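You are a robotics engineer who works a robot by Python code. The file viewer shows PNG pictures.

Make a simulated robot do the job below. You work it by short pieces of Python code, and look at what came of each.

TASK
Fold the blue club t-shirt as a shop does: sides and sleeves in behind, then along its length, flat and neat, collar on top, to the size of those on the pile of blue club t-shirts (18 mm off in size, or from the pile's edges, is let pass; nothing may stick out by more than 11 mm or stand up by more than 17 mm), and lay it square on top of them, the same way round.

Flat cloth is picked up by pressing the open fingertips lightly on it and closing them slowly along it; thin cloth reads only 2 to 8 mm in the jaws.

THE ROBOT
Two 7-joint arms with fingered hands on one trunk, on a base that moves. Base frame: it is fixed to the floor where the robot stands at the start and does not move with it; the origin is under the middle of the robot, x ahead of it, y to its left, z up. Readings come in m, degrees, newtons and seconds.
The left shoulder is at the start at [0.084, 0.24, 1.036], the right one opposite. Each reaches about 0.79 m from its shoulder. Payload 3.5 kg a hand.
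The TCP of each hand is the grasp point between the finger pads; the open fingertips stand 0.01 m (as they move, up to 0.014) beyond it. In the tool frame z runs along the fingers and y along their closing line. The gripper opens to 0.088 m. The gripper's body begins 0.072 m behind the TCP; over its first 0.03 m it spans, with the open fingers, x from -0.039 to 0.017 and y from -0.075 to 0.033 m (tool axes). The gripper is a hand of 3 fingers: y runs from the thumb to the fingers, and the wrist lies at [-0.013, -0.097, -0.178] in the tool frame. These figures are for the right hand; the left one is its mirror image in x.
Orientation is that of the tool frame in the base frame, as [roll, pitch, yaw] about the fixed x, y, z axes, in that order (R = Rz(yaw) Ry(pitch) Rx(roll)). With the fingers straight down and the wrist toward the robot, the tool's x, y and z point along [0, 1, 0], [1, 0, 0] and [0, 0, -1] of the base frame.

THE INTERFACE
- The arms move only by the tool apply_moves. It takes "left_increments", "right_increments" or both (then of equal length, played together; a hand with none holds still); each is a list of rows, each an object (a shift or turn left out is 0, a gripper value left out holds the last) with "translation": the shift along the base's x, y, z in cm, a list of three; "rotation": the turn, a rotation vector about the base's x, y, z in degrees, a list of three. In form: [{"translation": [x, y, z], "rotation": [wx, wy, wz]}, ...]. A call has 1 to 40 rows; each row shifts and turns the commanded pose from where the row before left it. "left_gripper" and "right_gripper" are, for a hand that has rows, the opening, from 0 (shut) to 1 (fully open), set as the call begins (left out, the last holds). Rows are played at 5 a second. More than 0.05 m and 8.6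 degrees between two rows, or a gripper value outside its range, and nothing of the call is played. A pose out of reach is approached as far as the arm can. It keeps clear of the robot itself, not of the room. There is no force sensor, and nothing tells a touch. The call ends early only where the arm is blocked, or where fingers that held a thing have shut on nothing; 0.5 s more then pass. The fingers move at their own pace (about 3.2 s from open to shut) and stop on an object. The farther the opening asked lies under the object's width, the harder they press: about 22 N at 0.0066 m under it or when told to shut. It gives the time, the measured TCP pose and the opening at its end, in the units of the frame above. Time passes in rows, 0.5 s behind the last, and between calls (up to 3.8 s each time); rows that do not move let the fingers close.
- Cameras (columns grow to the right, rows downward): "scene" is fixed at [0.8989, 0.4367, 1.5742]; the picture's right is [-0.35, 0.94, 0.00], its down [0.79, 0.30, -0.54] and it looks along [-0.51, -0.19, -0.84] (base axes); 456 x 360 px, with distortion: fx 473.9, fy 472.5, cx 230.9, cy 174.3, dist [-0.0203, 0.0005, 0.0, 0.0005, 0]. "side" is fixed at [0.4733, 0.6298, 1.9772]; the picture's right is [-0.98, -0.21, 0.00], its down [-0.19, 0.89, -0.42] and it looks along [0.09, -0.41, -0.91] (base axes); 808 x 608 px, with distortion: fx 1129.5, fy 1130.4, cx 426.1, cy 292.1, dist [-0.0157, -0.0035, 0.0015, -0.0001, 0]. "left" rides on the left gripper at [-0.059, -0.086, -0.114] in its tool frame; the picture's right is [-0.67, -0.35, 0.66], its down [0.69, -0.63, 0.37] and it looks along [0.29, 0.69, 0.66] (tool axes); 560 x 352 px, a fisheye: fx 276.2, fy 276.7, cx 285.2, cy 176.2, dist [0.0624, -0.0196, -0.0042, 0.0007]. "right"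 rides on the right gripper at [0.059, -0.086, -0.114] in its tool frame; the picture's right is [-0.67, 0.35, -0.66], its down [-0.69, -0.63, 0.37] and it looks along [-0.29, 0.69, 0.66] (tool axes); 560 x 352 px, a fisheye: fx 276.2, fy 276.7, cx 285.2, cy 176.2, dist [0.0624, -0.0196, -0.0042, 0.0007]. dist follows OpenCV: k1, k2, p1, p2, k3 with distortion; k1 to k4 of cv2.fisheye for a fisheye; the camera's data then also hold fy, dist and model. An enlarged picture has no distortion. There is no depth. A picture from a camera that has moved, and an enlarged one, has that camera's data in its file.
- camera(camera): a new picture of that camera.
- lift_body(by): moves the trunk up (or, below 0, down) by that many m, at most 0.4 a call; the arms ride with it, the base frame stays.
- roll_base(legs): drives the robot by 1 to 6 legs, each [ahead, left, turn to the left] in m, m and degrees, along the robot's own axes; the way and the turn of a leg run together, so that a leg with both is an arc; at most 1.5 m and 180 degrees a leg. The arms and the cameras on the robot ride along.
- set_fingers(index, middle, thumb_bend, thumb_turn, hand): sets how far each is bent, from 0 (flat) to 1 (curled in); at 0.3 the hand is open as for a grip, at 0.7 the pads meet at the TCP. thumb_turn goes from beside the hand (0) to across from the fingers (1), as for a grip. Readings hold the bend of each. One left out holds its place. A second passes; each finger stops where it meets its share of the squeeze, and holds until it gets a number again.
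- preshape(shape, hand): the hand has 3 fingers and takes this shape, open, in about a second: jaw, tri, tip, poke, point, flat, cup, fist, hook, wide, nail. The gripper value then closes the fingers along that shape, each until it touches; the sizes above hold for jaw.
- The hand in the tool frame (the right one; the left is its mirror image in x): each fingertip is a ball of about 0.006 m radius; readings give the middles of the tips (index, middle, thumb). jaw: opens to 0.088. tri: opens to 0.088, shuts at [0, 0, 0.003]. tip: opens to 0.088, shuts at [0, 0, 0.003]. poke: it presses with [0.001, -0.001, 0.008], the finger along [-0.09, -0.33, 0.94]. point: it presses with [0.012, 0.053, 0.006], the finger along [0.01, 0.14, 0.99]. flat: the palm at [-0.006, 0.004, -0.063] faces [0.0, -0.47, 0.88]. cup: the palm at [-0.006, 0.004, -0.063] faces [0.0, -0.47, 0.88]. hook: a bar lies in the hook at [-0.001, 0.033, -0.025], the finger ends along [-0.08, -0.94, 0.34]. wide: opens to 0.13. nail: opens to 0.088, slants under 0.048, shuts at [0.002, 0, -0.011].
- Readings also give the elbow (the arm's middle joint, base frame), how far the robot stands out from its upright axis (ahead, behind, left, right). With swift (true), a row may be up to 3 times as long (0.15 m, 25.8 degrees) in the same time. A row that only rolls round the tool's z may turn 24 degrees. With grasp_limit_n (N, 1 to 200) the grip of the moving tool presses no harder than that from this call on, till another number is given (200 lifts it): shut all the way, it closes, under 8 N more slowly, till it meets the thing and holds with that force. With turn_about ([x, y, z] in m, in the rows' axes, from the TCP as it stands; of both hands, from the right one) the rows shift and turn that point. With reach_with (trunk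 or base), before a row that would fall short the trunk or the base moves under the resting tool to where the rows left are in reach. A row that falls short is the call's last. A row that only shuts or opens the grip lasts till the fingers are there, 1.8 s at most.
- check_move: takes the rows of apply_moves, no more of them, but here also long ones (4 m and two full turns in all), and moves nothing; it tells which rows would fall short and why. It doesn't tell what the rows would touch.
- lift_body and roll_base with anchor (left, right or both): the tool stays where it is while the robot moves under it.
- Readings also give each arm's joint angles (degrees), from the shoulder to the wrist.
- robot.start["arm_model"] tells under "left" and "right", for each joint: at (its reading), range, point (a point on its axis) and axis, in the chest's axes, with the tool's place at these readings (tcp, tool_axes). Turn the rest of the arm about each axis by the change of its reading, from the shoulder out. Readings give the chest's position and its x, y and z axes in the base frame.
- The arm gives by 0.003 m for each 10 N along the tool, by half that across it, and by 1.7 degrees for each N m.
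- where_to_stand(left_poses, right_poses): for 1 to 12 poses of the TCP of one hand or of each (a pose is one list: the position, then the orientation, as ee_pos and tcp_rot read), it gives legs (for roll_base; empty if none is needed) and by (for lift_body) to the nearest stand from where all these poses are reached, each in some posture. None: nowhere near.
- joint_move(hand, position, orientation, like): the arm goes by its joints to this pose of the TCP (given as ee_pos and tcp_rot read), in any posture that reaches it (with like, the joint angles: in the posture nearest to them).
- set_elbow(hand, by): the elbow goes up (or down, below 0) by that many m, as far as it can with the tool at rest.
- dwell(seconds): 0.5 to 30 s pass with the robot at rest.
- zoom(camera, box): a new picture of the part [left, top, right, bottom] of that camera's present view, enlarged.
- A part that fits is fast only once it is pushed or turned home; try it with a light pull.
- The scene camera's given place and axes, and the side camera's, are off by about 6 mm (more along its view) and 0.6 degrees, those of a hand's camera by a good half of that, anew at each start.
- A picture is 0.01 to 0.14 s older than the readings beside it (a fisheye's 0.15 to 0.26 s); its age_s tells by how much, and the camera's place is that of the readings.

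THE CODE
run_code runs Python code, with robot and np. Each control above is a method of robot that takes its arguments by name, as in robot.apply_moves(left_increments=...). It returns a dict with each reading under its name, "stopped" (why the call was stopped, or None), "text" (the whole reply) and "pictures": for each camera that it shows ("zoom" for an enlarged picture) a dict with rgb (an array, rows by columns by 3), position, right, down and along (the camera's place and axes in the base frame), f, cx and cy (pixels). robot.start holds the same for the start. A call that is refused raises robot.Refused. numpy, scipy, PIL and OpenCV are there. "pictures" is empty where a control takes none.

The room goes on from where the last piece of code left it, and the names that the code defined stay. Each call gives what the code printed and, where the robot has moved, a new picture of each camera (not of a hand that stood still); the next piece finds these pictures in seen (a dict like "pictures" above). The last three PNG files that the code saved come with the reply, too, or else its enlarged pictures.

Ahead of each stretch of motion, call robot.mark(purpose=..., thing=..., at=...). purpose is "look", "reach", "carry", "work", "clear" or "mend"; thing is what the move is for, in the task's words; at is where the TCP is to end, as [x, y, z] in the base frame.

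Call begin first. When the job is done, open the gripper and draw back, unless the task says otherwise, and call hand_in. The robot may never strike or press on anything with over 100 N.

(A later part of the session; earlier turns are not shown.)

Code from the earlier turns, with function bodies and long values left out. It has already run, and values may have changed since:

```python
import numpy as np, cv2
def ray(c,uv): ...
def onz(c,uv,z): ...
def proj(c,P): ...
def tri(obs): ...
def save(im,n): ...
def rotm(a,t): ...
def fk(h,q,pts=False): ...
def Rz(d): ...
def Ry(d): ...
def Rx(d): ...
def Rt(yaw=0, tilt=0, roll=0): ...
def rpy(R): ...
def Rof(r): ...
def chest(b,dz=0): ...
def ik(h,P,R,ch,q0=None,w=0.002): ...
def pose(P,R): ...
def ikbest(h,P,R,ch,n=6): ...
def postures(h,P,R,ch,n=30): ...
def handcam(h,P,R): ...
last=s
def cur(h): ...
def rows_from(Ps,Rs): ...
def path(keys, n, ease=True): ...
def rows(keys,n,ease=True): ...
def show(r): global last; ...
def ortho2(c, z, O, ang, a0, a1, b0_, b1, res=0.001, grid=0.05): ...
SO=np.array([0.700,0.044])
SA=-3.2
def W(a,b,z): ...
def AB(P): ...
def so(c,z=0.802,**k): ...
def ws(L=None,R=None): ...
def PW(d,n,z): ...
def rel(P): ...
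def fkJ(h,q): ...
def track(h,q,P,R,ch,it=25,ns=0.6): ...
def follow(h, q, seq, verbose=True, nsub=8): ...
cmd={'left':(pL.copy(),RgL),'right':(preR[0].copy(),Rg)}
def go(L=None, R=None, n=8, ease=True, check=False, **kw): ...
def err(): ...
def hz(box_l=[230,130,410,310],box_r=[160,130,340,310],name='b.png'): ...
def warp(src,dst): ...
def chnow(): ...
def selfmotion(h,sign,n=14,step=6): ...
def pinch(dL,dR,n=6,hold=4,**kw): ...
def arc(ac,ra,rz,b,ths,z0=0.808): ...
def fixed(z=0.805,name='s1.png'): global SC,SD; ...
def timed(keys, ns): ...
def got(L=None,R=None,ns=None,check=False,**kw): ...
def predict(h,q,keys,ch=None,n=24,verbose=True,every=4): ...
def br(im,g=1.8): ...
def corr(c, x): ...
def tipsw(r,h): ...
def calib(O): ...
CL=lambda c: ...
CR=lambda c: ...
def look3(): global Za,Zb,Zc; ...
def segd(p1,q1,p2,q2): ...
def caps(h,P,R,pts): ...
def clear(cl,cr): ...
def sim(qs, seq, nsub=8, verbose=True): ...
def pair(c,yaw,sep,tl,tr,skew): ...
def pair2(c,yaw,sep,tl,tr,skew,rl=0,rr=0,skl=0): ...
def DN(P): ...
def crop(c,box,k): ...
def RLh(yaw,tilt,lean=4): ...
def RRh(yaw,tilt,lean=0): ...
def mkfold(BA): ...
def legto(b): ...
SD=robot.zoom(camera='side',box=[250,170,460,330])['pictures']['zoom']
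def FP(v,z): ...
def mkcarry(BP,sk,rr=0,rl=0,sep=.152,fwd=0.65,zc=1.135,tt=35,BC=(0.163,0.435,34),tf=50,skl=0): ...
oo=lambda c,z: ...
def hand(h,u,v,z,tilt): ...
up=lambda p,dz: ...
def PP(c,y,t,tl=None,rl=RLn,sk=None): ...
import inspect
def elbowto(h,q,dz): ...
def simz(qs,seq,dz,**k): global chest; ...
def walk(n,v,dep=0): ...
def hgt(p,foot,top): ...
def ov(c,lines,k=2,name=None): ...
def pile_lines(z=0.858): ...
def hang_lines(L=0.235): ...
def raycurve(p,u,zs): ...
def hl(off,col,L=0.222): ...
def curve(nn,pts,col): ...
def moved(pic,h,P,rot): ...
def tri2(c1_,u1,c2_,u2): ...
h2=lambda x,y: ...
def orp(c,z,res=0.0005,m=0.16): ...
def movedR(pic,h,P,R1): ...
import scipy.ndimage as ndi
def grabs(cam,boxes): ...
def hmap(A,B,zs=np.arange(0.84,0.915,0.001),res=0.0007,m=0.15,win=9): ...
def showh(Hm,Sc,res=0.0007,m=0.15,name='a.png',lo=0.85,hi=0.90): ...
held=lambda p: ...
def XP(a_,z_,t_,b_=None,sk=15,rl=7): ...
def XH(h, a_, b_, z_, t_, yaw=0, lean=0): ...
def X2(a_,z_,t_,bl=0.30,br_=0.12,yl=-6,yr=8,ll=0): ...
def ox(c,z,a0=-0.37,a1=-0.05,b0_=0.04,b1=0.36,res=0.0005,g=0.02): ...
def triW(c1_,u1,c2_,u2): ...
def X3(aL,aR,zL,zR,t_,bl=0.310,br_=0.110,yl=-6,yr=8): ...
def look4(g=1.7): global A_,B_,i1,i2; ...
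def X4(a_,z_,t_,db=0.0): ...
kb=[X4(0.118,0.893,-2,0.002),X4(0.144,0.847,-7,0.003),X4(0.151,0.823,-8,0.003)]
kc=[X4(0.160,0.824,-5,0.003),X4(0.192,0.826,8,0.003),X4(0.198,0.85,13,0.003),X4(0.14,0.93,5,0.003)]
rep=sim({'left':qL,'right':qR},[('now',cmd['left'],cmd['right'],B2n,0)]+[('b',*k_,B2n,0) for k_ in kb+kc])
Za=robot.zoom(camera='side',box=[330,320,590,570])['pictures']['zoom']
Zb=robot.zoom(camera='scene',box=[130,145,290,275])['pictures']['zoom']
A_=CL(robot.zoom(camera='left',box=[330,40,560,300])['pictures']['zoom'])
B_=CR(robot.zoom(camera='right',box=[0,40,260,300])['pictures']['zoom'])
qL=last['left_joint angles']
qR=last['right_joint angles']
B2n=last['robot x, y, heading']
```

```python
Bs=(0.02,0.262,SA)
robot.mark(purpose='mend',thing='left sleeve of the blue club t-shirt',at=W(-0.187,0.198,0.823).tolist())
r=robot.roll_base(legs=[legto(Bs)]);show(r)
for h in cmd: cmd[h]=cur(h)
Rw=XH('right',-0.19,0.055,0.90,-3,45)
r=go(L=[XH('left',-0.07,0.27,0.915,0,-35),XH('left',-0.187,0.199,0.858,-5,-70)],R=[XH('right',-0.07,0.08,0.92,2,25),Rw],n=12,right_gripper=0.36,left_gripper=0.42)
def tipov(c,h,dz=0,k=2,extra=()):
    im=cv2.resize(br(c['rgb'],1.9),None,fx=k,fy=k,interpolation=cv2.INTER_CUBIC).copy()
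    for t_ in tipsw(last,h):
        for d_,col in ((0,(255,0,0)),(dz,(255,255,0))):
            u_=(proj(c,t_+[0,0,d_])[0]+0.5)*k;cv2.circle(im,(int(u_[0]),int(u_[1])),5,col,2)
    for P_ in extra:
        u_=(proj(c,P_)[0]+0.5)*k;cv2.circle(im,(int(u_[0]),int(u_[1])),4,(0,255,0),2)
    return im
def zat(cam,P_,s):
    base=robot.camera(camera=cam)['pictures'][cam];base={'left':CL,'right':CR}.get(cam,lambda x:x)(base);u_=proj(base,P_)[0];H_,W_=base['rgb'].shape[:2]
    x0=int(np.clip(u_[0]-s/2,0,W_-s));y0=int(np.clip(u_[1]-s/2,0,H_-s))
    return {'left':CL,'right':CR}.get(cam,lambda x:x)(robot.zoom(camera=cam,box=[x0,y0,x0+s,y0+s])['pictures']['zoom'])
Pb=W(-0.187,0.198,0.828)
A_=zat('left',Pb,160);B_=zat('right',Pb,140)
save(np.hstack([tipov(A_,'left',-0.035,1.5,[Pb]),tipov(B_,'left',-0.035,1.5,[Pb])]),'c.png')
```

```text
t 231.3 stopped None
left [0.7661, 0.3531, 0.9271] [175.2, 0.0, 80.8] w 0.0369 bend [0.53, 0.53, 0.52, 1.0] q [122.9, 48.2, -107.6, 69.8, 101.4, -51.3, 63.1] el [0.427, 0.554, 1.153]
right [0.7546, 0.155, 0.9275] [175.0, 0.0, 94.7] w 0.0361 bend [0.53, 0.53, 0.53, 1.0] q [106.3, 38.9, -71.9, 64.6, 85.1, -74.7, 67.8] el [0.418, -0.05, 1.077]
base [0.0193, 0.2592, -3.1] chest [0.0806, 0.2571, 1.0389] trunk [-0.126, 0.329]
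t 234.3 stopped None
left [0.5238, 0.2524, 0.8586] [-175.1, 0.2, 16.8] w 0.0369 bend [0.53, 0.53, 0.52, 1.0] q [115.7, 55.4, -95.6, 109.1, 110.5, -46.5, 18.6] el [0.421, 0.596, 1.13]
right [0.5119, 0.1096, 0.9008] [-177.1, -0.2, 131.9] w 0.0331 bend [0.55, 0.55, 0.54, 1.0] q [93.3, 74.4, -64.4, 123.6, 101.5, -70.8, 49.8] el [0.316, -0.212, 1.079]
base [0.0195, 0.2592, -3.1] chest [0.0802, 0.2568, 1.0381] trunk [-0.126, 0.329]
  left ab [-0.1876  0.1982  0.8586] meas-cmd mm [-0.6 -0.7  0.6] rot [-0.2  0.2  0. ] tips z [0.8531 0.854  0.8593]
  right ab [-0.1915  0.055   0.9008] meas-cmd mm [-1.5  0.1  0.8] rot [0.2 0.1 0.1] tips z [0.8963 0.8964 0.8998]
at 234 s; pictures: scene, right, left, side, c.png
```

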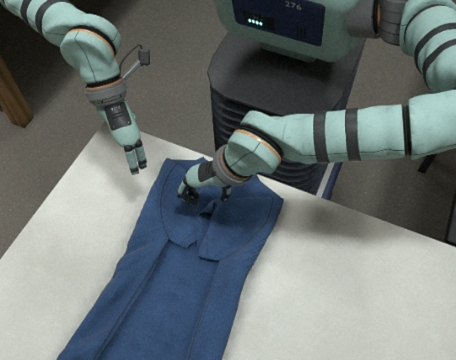

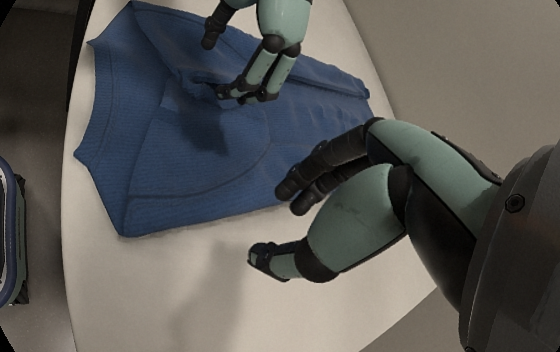

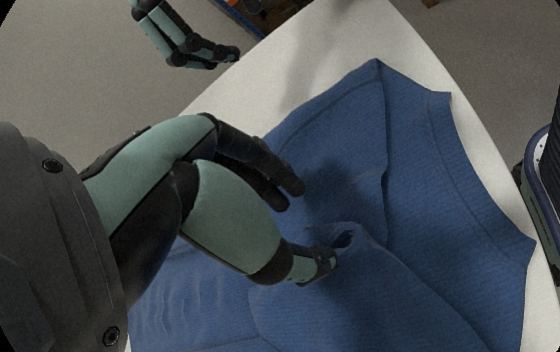

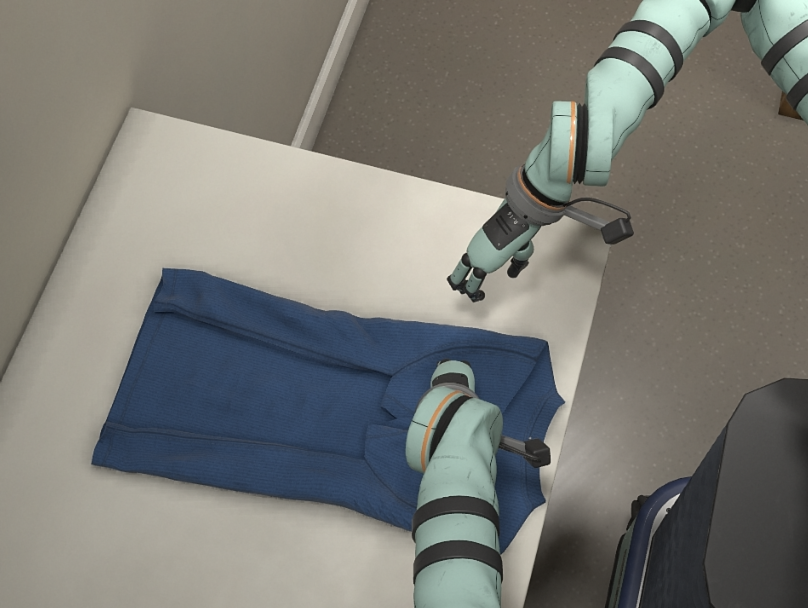

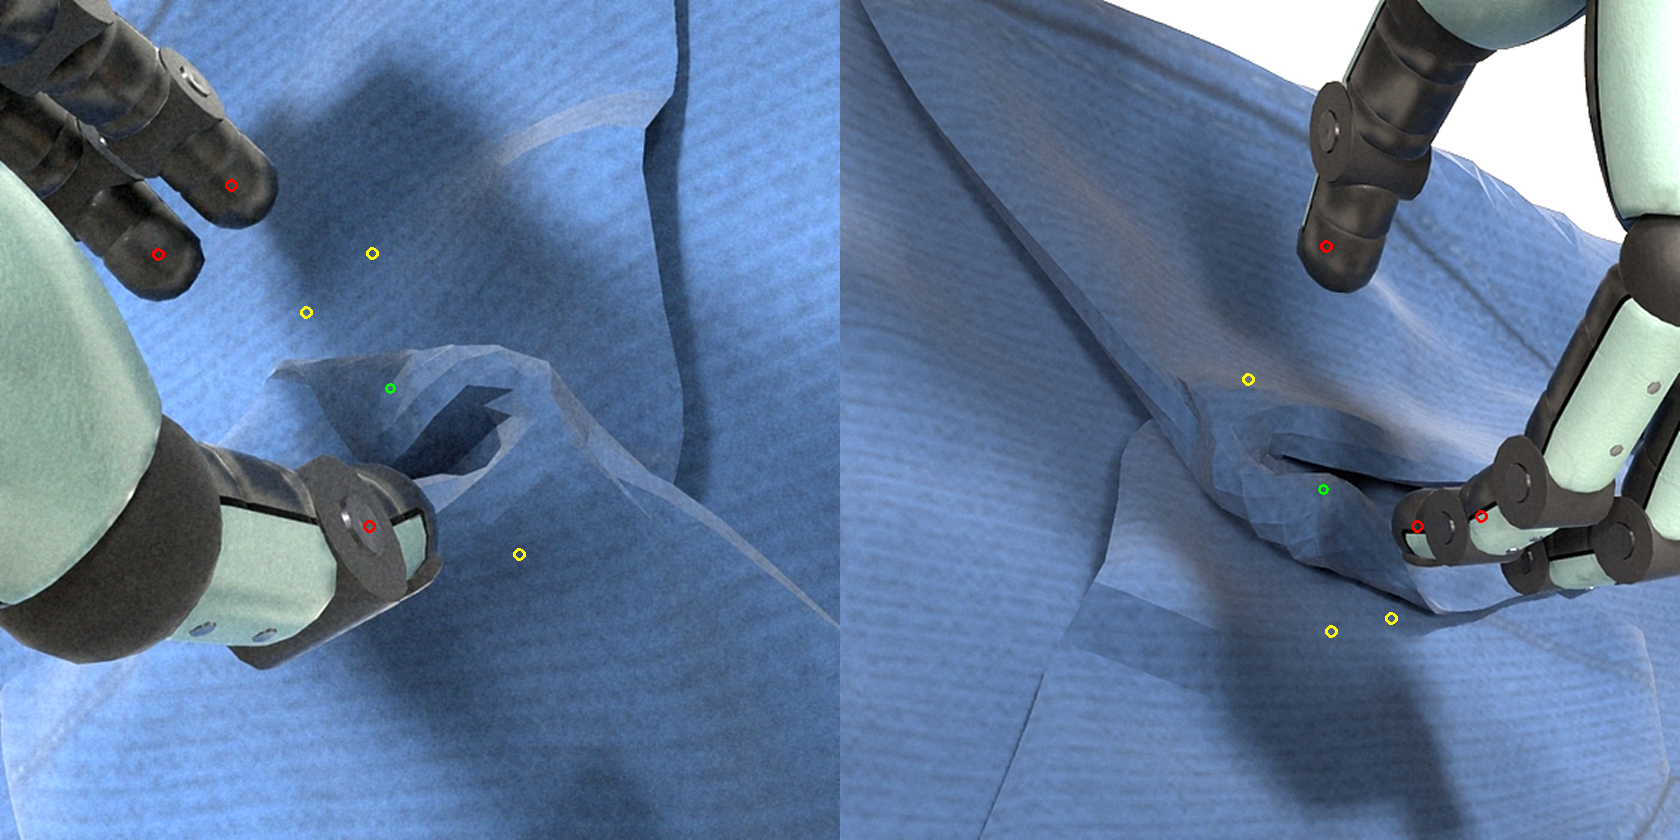

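```python
gL=XH('left',-0.190,0.200,0.8225,-2,-70)
r=go(L=[gL],n=4)
if r['stopped'] is None:
    uL=XH('left',-0.192,0.215,0.865,-2,-70)
    r=got(L=[gL,uL],ns=[8,5],left_gripper=0.0,grasp_limit_n=12)
if r['stopped']: cmd['left']=cur('left')
print(r['left_fingertips'])
Pb=cur('left')[0]-[0,0,0.02]
A_=zat('left',Pb,200);B_=zat('right',Pb,200)
save(br(np.hstack([A_['rgb'],B_['rgb']]),1.9),'c.png')
```

```text
t 235.6 stopped None
left [0.5202, 0.254, 0.8235] [-178.0, 0.0, 16.8] w 0.0369 bend [0.53, 0.53, 0.52, 1.0] q [111.1, 55.4, -97.8, 110.8, 100.1, -38.9, 20.2] el [0.423, 0.602, 1.11]
right [0.5119, 0.1092, 0.9011] [-177.1, -0.2, 131.8] w 0.0331 bend [0.55, 0.55, 0.54, 1.0] q [92.9, 74.3, -64.5, 123.5, 101.1, -70.6, 49.7] el [0.316, -0.212, 1.08]
base [0.0196, 0.2592, -3.1] chest [0.0791, 0.2566, 1.0399] trunk [-0.126, 0.329]
  left ab [-0.1912  0.1996  0.8235] meas-cmd mm [-1.3 -0.3  1. ] rot [ 0.  0. -0.] tips z [0.8192 0.8201 0.8229]
  right ab [-0.1914  0.0546  0.9011] meas-cmd mm [-1.5 -0.3  1.1] rot [ 0.2  0.1 -0. ] tips z [0.8966 0.8967 0.9001]
t 240.4 stopped None
left [0.519, 0.2697, 0.8661] [-178.0, 0.0, 16.8] w 0.0 bend [0.71, 0.71, 0.7, 1.0] q [114.4, 60.5, -95.1, 113.1, 109.0, -43.6, 16.6] el [0.409, 0.621, 1.131]
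right [0.5119, 0.1095, 0.901] [-177.1, -0.2, 131.8] w 0.0331 bend [0.55, 0.55, 0.54, 1.0] q [92.9, 74.3, -64.5, 123.4, 101.1, -70.6, 49.7] el [0.316, -0.212, 1.08]
base [0.0195, 0.2592, -3.1] chest [0.0791, 0.2569, 1.0398] trunk [-0.126, 0.329]
  left ab [-0.1933  0.2152  0.8661] meas-cmd mm [-1.3  0.3  1.1] rot [ 0.  0. -0.] tips z [0.8639 0.8622 0.8628]
  right ab [-0.1915  0.0549  0.901 ] meas-cmd mm [-1.5 -0.   1. ] rot [ 0.2  0.1 -0. ] tips z [0.8965 0.8966 0.9   ]
[[-0.0058, -0.0015, 0.0023], [0.0093, 0.0011, 0.0039], [0.0012, -0.0093, 0.0036]]
at 241 s; pictures: scene, left, side, c.png
```

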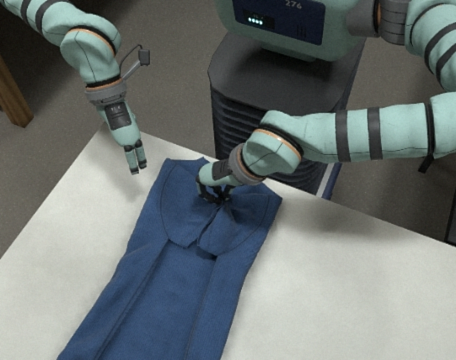

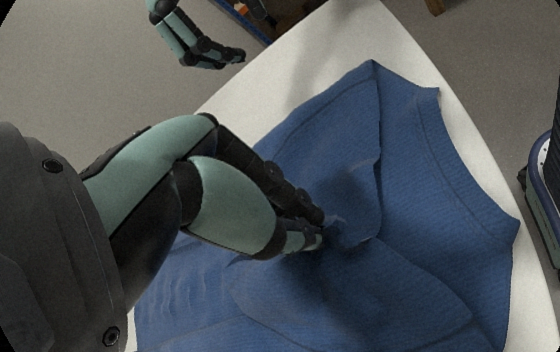

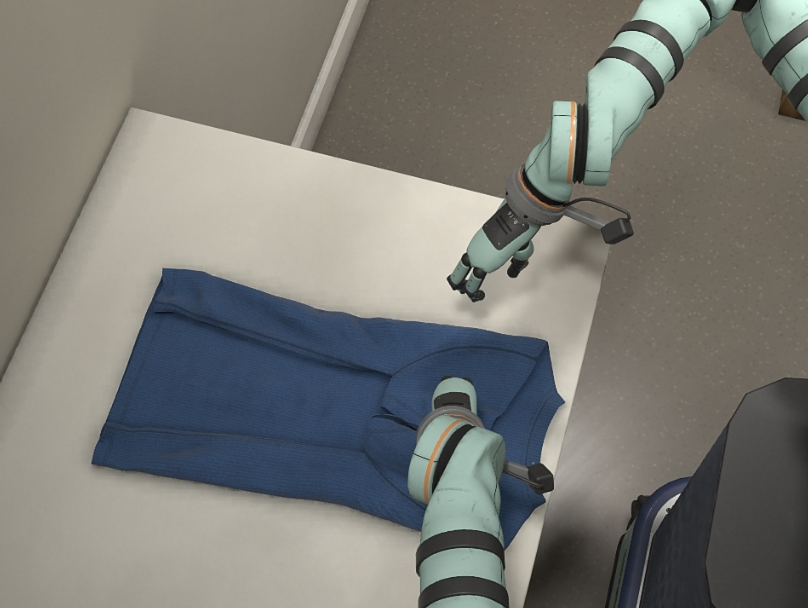

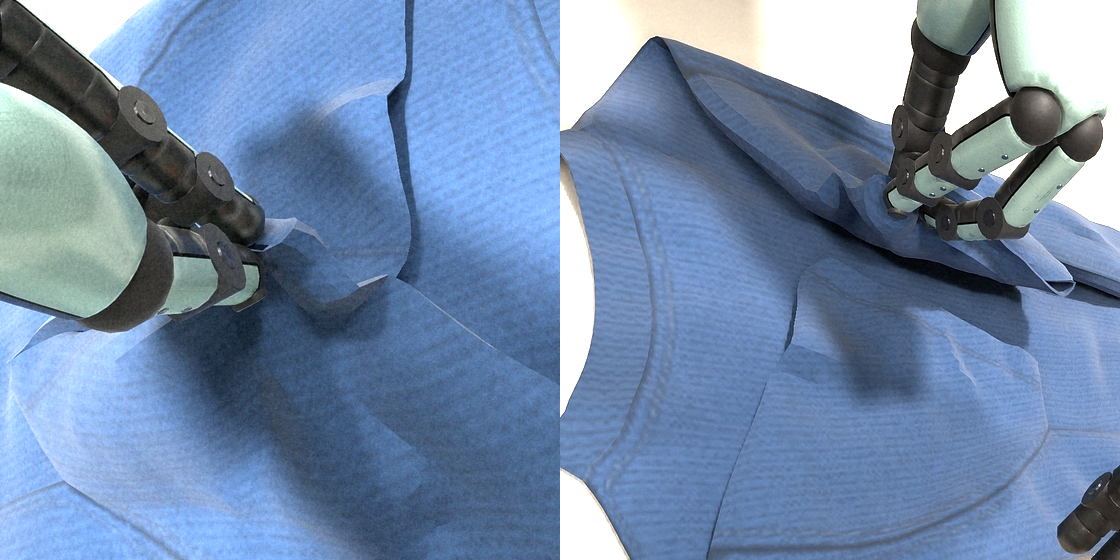

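```python
pts_=AB(onz(B_,np.array([[275,260],[240,278],[370,305],[478,355],[232,345]],float),0.809));print(np.round(pts_,4))
tip,low=pts_[0],pts_[3];e_=(low-tip)[:2];e_/=np.linalg.norm(e_);nrm=np.array([-e_[1],e_[0]]);print(e_,nrm,np.degrees(np.arctan2(nrm[1],nrm[0])))
gc=tip[:2]+0.026*e_-0.009*nrm;print(gc)
kL=[XH('left',-0.195,0.255,0.903,0,-70),XH('left',-0.197,0.31,0.92,3,-70),XH('left',-0.197,0.368,0.908,6,-70)]
kR=[Rw,XH('right',-0.19,0.11,0.895,-3,52),XH('right',gc[0],gc[1],0.85,-4,58)]
qL=last['left_joint angles'];qR=last['right_joint angles'];Bsn=last['robot x, y, heading']
rep=sim({'left':qL,'right':qR},[('now',cmd['left'],cmd['right'],Bsn,0)]+[('k',l_,r__,Bsn,0) for l_,r__ in zip(kL,kR)])
if all(c_>0.02 and i[h]['e']<6 for _,i,c_,_ in rep for h in i):
    robot.mark(purpose='mend',thing='right sleeve of the blue club t-shirt',at=W(gc[0],gc[1],0.814).tolist())
    r=got(L=kL,R=kR,ns=[3,4,6])
    Pb=W(gc[0],gc[1],0.81);A_=zat('left',Pb,150);B_=zat('right',Pb,170)
    save(np.hstack([tipov(A_,'right',-0.036,1.5,[Pb]),tipov(B_,'right',-0.036,1.5,[Pb])]),'c.png')
```

```text
[[-0.2013  0.2262  0.809 ]
 [-0.2167  0.2118  0.809 ]
 [-0.1579  0.2159  0.809 ]
 [-0.0959  0.2021  0.809 ]
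 [-0.2221  0.1789  0.809 ]]
[ 0.9748 -0.2229] [0.2229 0.9748] 77.12013706619446
[-0.178   0.2116]
now       gap 91 l [114, 59, -95, 112, 109, -43, 16] e0 m32 el[0.41, 0.62, 1.13] zmin1.13 | r [92, 74, -65, 123, 101, -70, 49] e0 m21 el[0.32, -0.21, 1.08] zmin1.08
k         gap 95 l [114, 69, -92, 115, 118, -46, 8] e0 m29 el[0.38, 0.66, 1.14] zmin1.13 | r [92, 74, -65, 123, 101, -70, 49] e0 m21 el[0.32, -0.21, 1.08] zmin1.08
k         gap 129 l [110, 80, -88, 118, 127, -48, -4] e0 m26 el[0.34, 0.71, 1.13] zmin1.13 | r [94, 64, -66, 119, 100, -71, 48] e0 m22 el[0.36, -0.17, 1.07] zmin1.07
k         gap 99 l [103, 90, -86, 117, 136, -48, -21] e0 m26 el[0.3, 0.74, 1.12] zmin1.12 | r [96, 43, -71, 105, 93, -71, 47] e0 m27 el[0.41, -0.09, 1.03] zmin1.03
t 243.7 stopped None
left [0.523, 0.4229, 0.9089] [174.1, 0.1, 16.8] w 0.0 bend [0.71, 0.71, 0.7, 1.0] q [103.6, 91.0, -85.4, 118.1, 136.7, -48.3, -20.9] el [0.299, 0.739, 1.122]
right [0.5325, 0.2654, 0.851] [-175.9, -0.2, 144.9] w 0.0331 bend [0.55, 0.55, 0.54, 1.0] q [96.6, 43.5, -70.3, 105.4, 93.4, -71.7, 47.9] el [0.408, -0.087, 1.035]
base [0.0195, 0.2592, -3.1] chest [0.0794, 0.2577, 1.0392] trunk [-0.126, 0.329]
  left ab [-0.1979  0.3684  0.9089] meas-cmd mm [-0.8  0.5  0.9] rot [ 0.1  0.1 -0. ] tips z [0.9065 0.9055 0.9044]
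  right ab [-0.1796  0.2117  0.851 ] meas-cmd mm [-1.6  0.2  1. ] rot [0.  0.2 0.1] tips z [0.846  0.8461 0.8504]
at 244 s; pictures: scene, right, left, side, c.png
```

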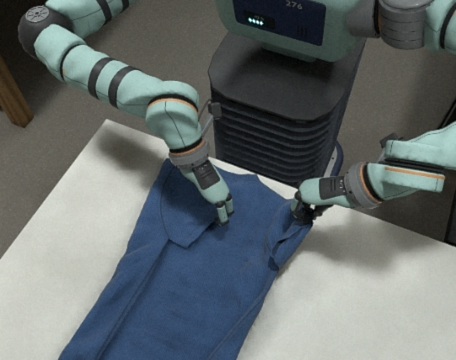

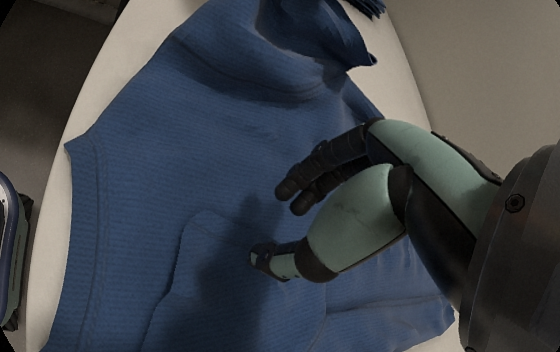

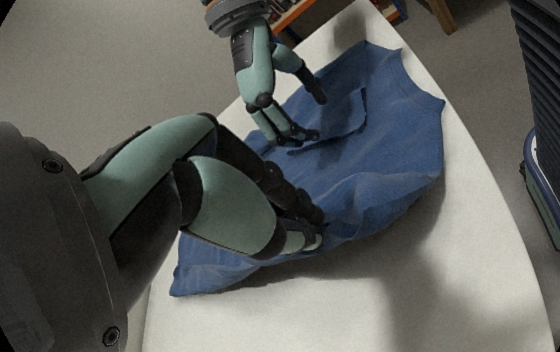

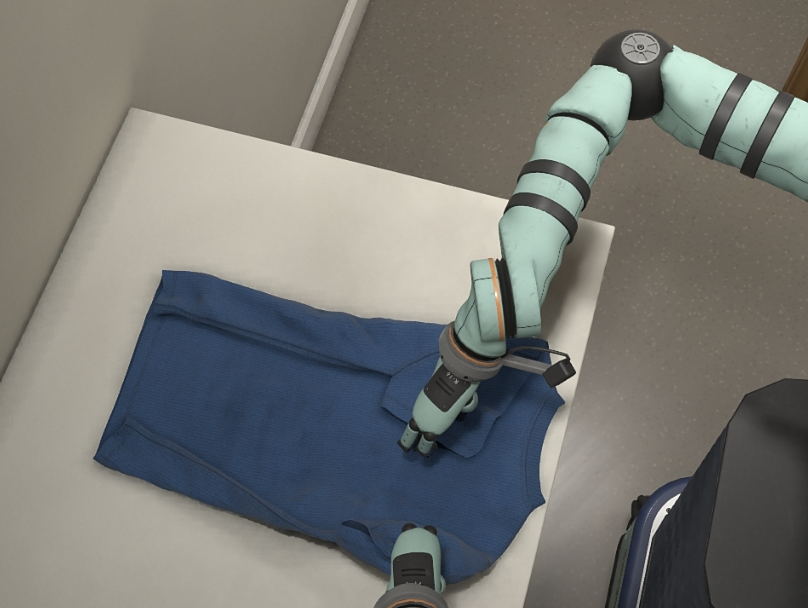

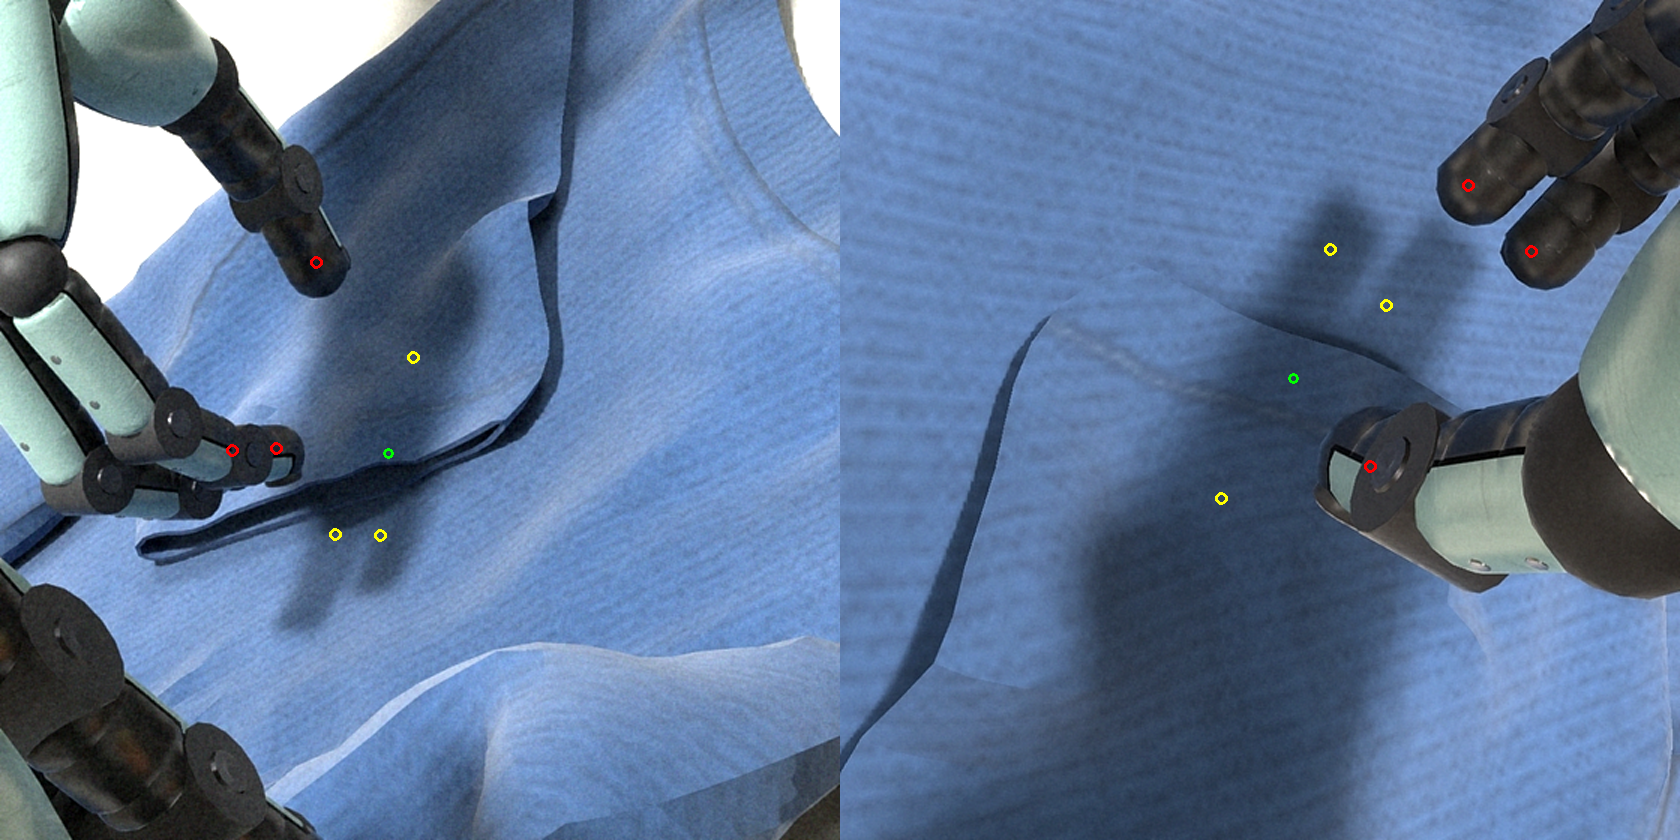

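```python
print('kink',triW(A_,[531/1.5,203/1.5],B_,[(935-840)/1.5,662/1.5]))
print('corner',triW(A_,[546/1.5,360/1.5],B_,[(1046-840)/1.5,320/1.5]))
def hpatch(A,B,a_,b_,m=0.012,res=0.0004,zs=np.arange(0.798,0.83,0.0005)):
    sc=[]
    for z_ in zs:
        ims=[]
        for c_ in (A,B):
            g=ortho2(c_,z_,SO,SA,a_-m,a_+m,b_-m,b_+m,res,0).astype(np.float32).mean(2);g=np.log(g+4);g=ndi.gaussian_filter(g,1.2)-ndi.gaussian_filter(g,7);ims.append(g)
        sc.append((ims[0]*ims[1]).sum()/np.sqrt((ims[0]**2).sum()*(ims[1]**2).sum()+1e-12))
    i=int(np.argmax(sc));return round(zs[i],4),round(float(sc[i]),2)
for a_,b_ in [(-0.19,0.20),(-0.205,0.195),(-0.19,0.215),(-0.18,0.245),(-0.21,0.245),(-0.24,0.21)]: print(a_,b_,hpatch(A_,B_,a_,b_))
print(AB(tipsw(last,'right')))
```

```text
kink (array([-0.2266,  0.1742,  0.8169]), 1.4)
corner (array([-0.2174,  0.2149,  0.8116]), 1.6)
-0.19 0.2 (np.float64(0.8095), 0.56)
-0.205 0.195 (np.float64(0.8095), 0.69)
-0.19 0.215 (np.float64(0.811), 0.34)
-0.18 0.245 (np.float64(0.8045), 0.62)
-0.21 0.245 (np.float64(0.8115), 0.13)
-0.24 0.21 (np.float64(0.811), 0.04)
[[-0.1721  0.233   0.846 ]
 [-0.1611  0.2253  0.8461]
 [-0.191   0.1934  0.8504]]
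at 244 s; pictures: none, as the robot has not moved
```

```python
def byTip(h,idx,a_,b_,z_,t_,yaw,lean=0):
    R_=XH(h,0,0,0,t_,yaw,lean)[1];f_=np.array(last[h+'_fingertips'])[idx].reshape(-1,3).mean(0);return (W(a_,b_,z_)-R_@f_,R_)
s0=np.array([-0.192,0.196]);sv=np.array([0.027,0.044])
k0=byTip('right',2,*s0,0.8120,6,58);k1=byTip('right',2,*(s0+0.55*sv),0.8120,6,58)
r=got(R=[(k0[0]+[0,0,0.012],k0[1]),k0,k1],ns=[3,3,5])
print(AB(tipsw(last,'right')))
Pb=W(-0.18,0.2,0.81);A_=zat('left',Pb,150);B_=zat('right',Pb,200)
save(br(np.hstack([A_['rgb'],B_['rgb']]),1.9),'c.png');fixed(0.808)
```

```text
t 247.6 stopped None
left [0.5231, 0.4232, 0.9088] [174.1, 0.1, 16.8] w 0.0 bend [0.71, 0.71, 0.7, 1.0] q [103.7, 91.1, -85.4, 118.1, 136.8, -48.4, -20.8] el [0.299, 0.739, 1.122]
right [0.5465, 0.2912, 0.8177] [173.9, 0.0, 144.8] w 0.0333 bend [0.55, 0.55, 0.54, 1.0] q [88.8, 40.9, -69.7, 105.3, 75.3, -60.4, 48.0] el [0.404, -0.086, 0.991]
base [0.0196, 0.2592, -3.1] chest [0.0798, 0.2581, 1.0386] trunk [-0.126, 0.329]
  left ab [-0.1978  0.3687  0.9088] meas-cmd mm [-0.7  0.8  0.8] rot [ 0.1  0.1 -0. ] tips z [0.9064 0.9054 0.9043]
  right ab [-0.1671  0.2382  0.8177] meas-cmd mm [-1.1  0.2  1.4] rot [ 0.1 -0.1  0. ] tips z [0.8167 0.8167 0.8133]
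[[-0.1593  0.26    0.8167]
 [-0.1483  0.2523  0.8167]
 [-0.1799  0.2192  0.8133]]
at 248 s; pictures: scene, right, side, c.png, s1.png
```

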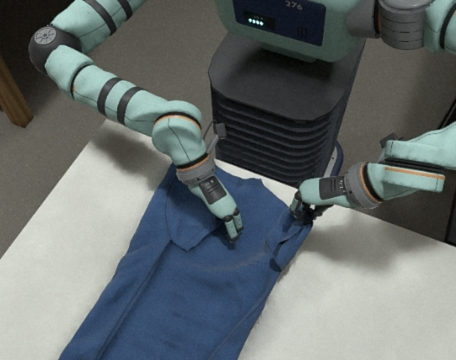

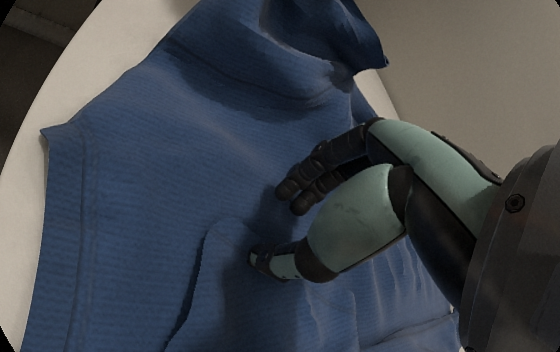

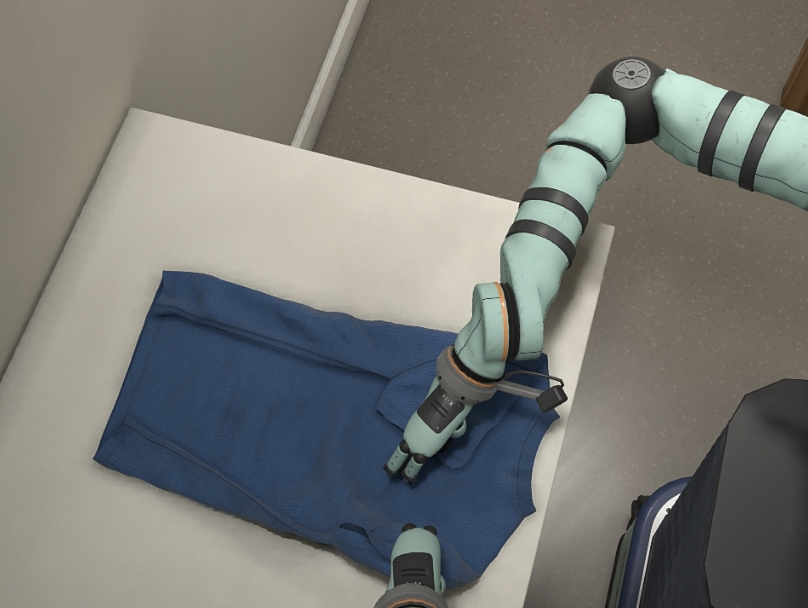

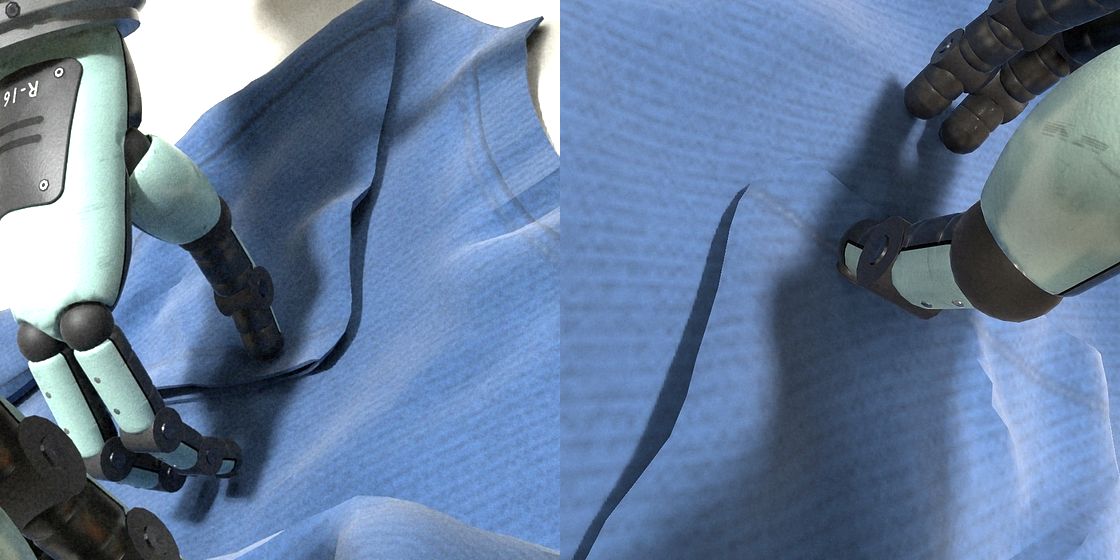

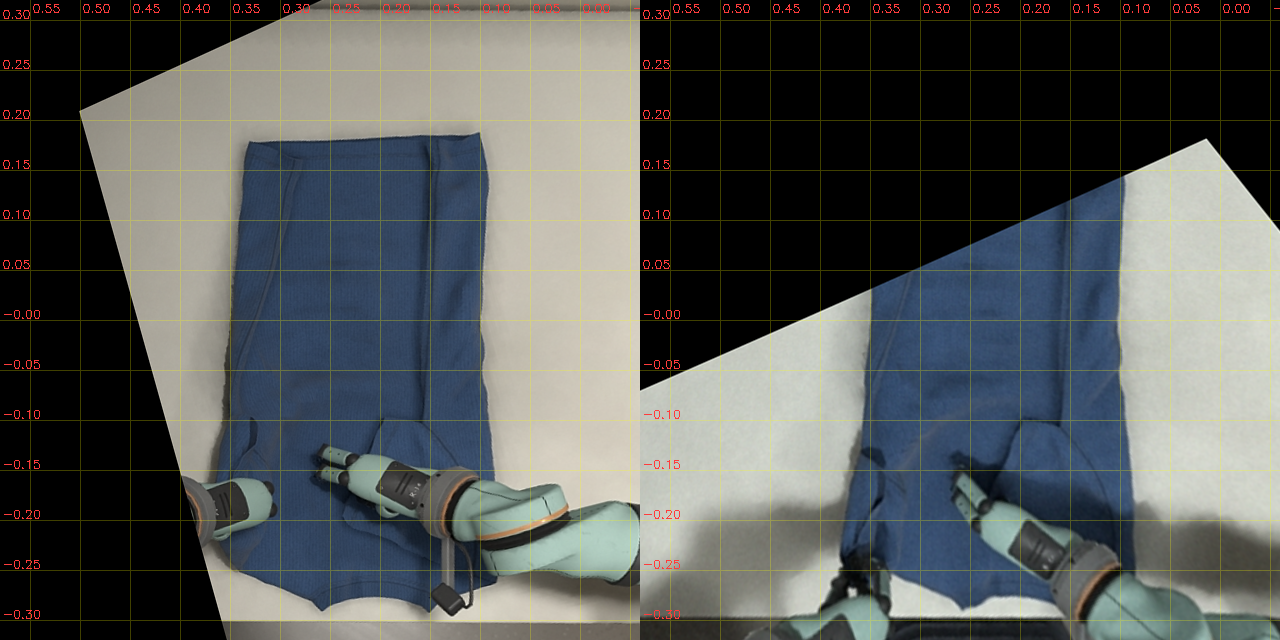

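```python
print(np.round(AB(onz(B_,np.array([[190,185],[232,160],[275,172]],float),0.810)),4),np.round(AB(onz(A_,np.array([[320,366],[250,382],[165,392]],float),0.810)),4))
f58=np.array([np.cos(np.radians(60)),np.sin(np.radians(60))])
th=np.array([-0.1799,0.2192])-0.012*f58+[0.003,0]
kA=(cmd['right'][0]+[0,0,0.008],cmd['right'][1]);kB=byTip('right',2,*th,0.8185,2,60);kC=byTip('right',2,*th,0.8108,0,60)
r=got(R=[kA,kB,kC],ns=[2,2,3]);print(AB(tipsw(last,'right')))
Pb=W(-0.17,0.225,0.81);A_=zat('left',Pb,110);B_=zat('right',Pb,150)
save(br(np.hstack([A_['rgb'],B_['rgb']]),2.1),'c.png')
```

```text
[[-0.2043  0.2315  0.81  ]
 [-0.1943  0.2386  0.81  ]
 [-0.1831  0.2378  0.81  ]] [[-0.195   0.2412  0.81  ]
 [-0.1701  0.2312  0.81  ]
 [-0.1353  0.2128  0.81  ]]
t 249.3 stopped None
left [0.5231, 0.4231, 0.9088] [174.1, 0.1, 16.8] w 0.0 bend [0.71, 0.71, 0.7, 1.0] q [103.7, 91.1, -85.4, 118.1, 136.7, -48.4, -20.8] el [0.299, 0.739, 1.122]
right [0.5416, 0.2819, 0.8138] [179.9, 0.2, 147.0] w 0.0333 bend [0.55, 0.55, 0.54, 1.0] q [91.8, 40.7, -71.7, 103.1, 84.0, -63.9, 43.8] el [0.408, -0.081, 1.005]
base [0.0195, 0.2592, -3.1] chest [0.0798, 0.258, 1.0386] trunk [-0.126, 0.329]
  left ab [-0.1978  0.3686  0.9088] meas-cmd mm [-0.7  0.7  0.8] rot [ 0.1  0.1 -0. ] tips z [0.9064 0.9054 0.9043]
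  right ab [-0.1714  0.2287  0.8138] meas-cmd mm [-0.9  0.1  1.1] rot [-0.  -0.2  0.2] tips z [0.8104 0.8106 0.8119]
[[-0.1646  0.2505  0.8104]
 [-0.1533  0.2432  0.8106]
 [-0.1837  0.2089  0.8119]]
at 249 s; pictures: scene, right, side, c.png
```

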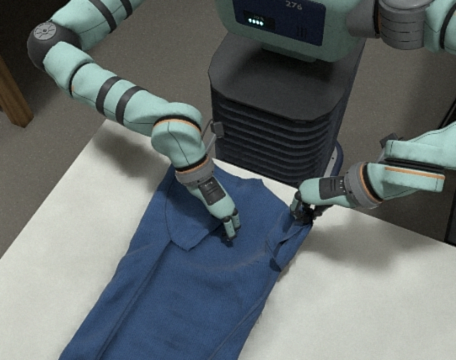

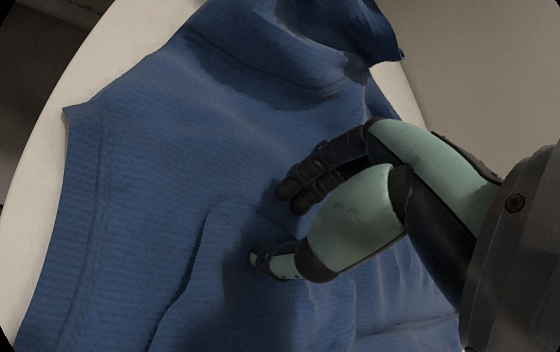

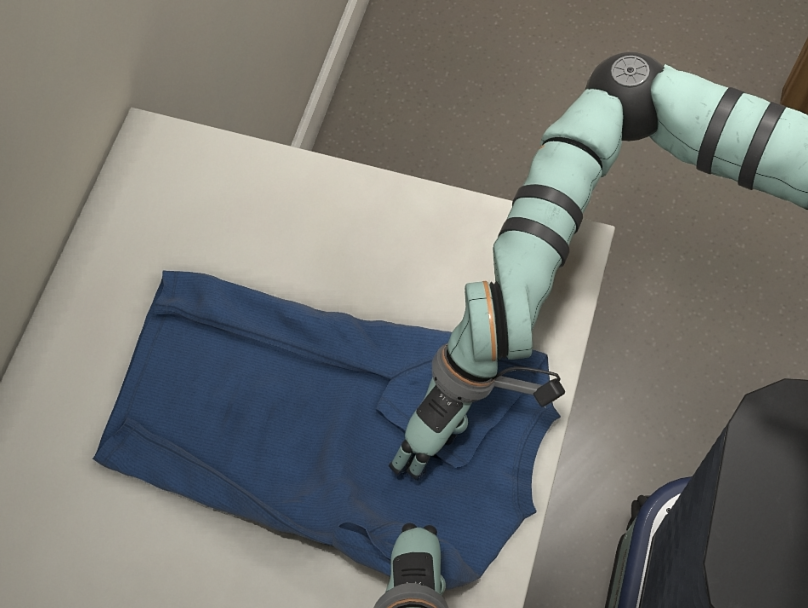

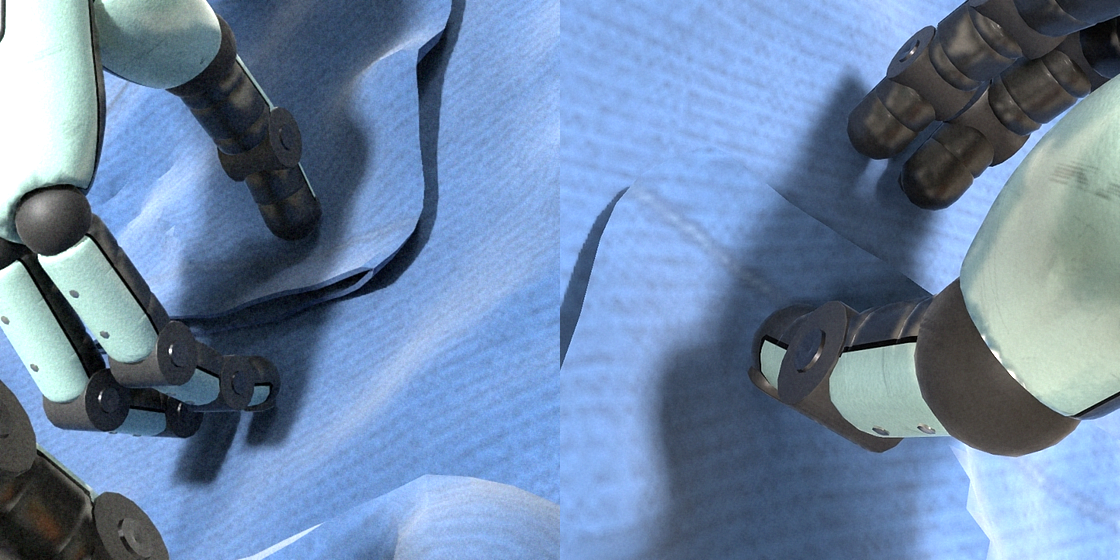

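```python
c_=np.array([-0.1705,0.2286])-0.013*f58
k1=XH('right',*c_,0.8132,-10,60);k2=XH('right',c_[0]+0.001,c_[1]+0.002,0.845,-8,60)
r=got(R=[k1,k1,k2],ns=[6,3,4],right_gripper=0.0,grasp_limit_n=12)
if r['stopped']: cmd['right']=cur('right')
print(r['right_fingertips'])
Pb=W(-0.18,0.215,0.825);A_=zat('left',Pb,130);B_=zat('right',Pb,200)
save(br(np.hstack([A_['rgb'],B_['rgb']]),2.1),'c.png')
```

```text
t 252.2 stopped None
left [0.523, 0.4233, 0.9088] [174.0, 0.1, 16.8] w 0.0 bend [0.71, 0.71, 0.7, 1.0] q [103.7, 91.1, -85.4, 118.1, 136.8, -48.4, -20.8] el [0.299, 0.739, 1.122]
right [0.5348, 0.2729, 0.8455] [-171.7, 0.1, 147.1] w 0.0 bend [0.7, 0.71, 0.7, 1.0] q [99.7, 40.4, -73.0, 100.6, 98.6, -73.3, 44.3] el [0.415, -0.068, 1.044]
base [0.0195, 0.2592, -3.1] chest [0.0797, 0.2582, 1.0386] trunk [-0.126, 0.329]
  left ab [-0.1979  0.3688  0.9088] meas-cmd mm [-0.8  0.9  0.8] rot [-0.   0.1 -0. ] tips z [0.9064 0.9054 0.9042]
  right ab [-0.1777  0.2193  0.8455] meas-cmd mm [-1.7  0.1  0.5] rot [-0.3  0.1  0.3] tips z [0.843  0.8409 0.8438]
[[0.0017, 0.0008, 0.0024], [-0.0108, -0.0013, 0.0049], [-0.0001, -0.0092, 0.0031]]
at 252 s; pictures: scene, right, side, c.png
```

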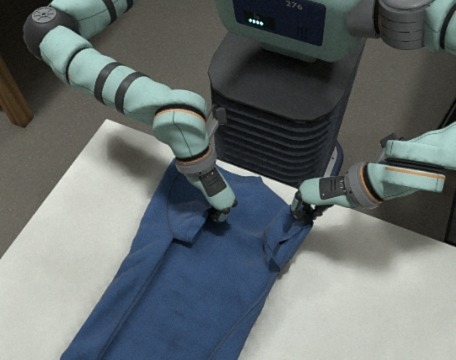

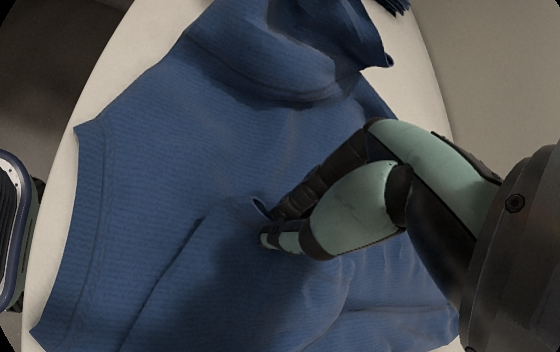

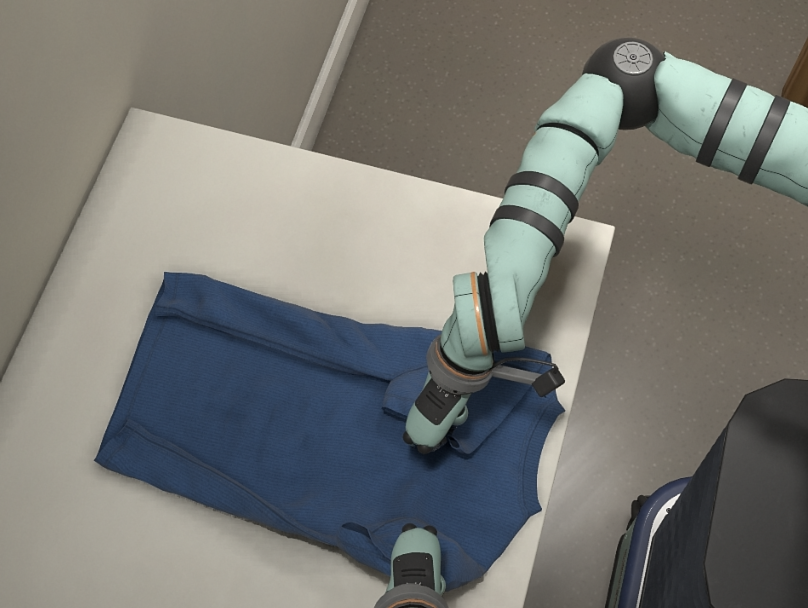

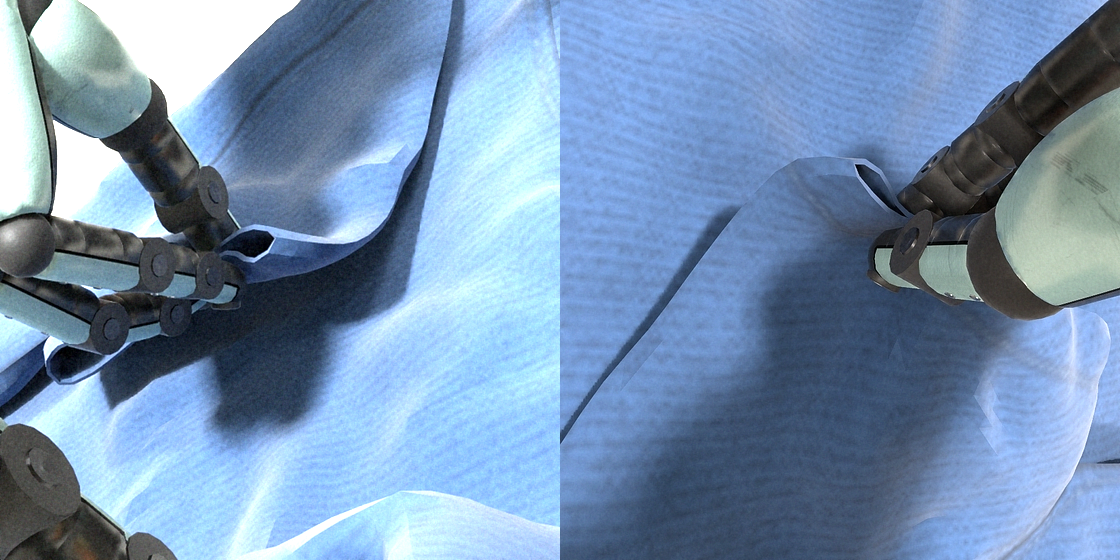

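```python
r=go(R=[XH('right',-0.170,0.232,0.862,-10,60),XH('right',-0.156,0.256,0.852,-14,60)],n=7)
def fx2(z=0.807,name='s1.png',a0=-0.32,a1=0.22,b0_=0.04,b1=0.40):
    global SD,SC
    SD=robot.camera(camera='side')['pictures']['side'];SC=robot.camera(camera='scene')['pictures']['scene']
    im=np.hstack([br(ortho2(c_,z,SO,SA,a0,a1,b0_,b1,0.0006,0.02),1.6) for c_ in (SD,SC)]);save(im,name)
fx2()
```

```text
t 254.0 stopped None
left [0.5232, 0.4233, 0.9087] [174.0, 0.1, 16.8] w 0.0 bend [0.71, 0.71, 0.7, 1.0] q [103.8, 91.1, -85.4, 118.2, 136.7, -48.4, -20.7] el [0.299, 0.739, 1.122]
right [0.5569, 0.3085, 0.8523] [-166.1, -0.1, 146.8] w 0.0 bend [0.7, 0.71, 0.7, 1.0] q [104.9, 30.3, -74.4, 85.0, 107.0, -79.2, 40.9] el [0.427, -0.009, 1.055]
base [0.0195, 0.2592, -3.1] chest [0.0801, 0.2585, 1.0386] trunk [-0.126, 0.329]
  left ab [-0.1977  0.3688  0.9087] meas-cmd mm [-0.6  0.9  0.7] rot [-0.   0.1 -0. ] tips z [0.9063 0.9053 0.9041]
  right ab [-0.1576  0.2561  0.8523] meas-cmd mm [-1.6  0.2  0.3] rot [ 0.1  0.  -0. ] tips z [0.8498 0.8478 0.8515]
at 254 s; pictures: scene, right, side, s1.png
```

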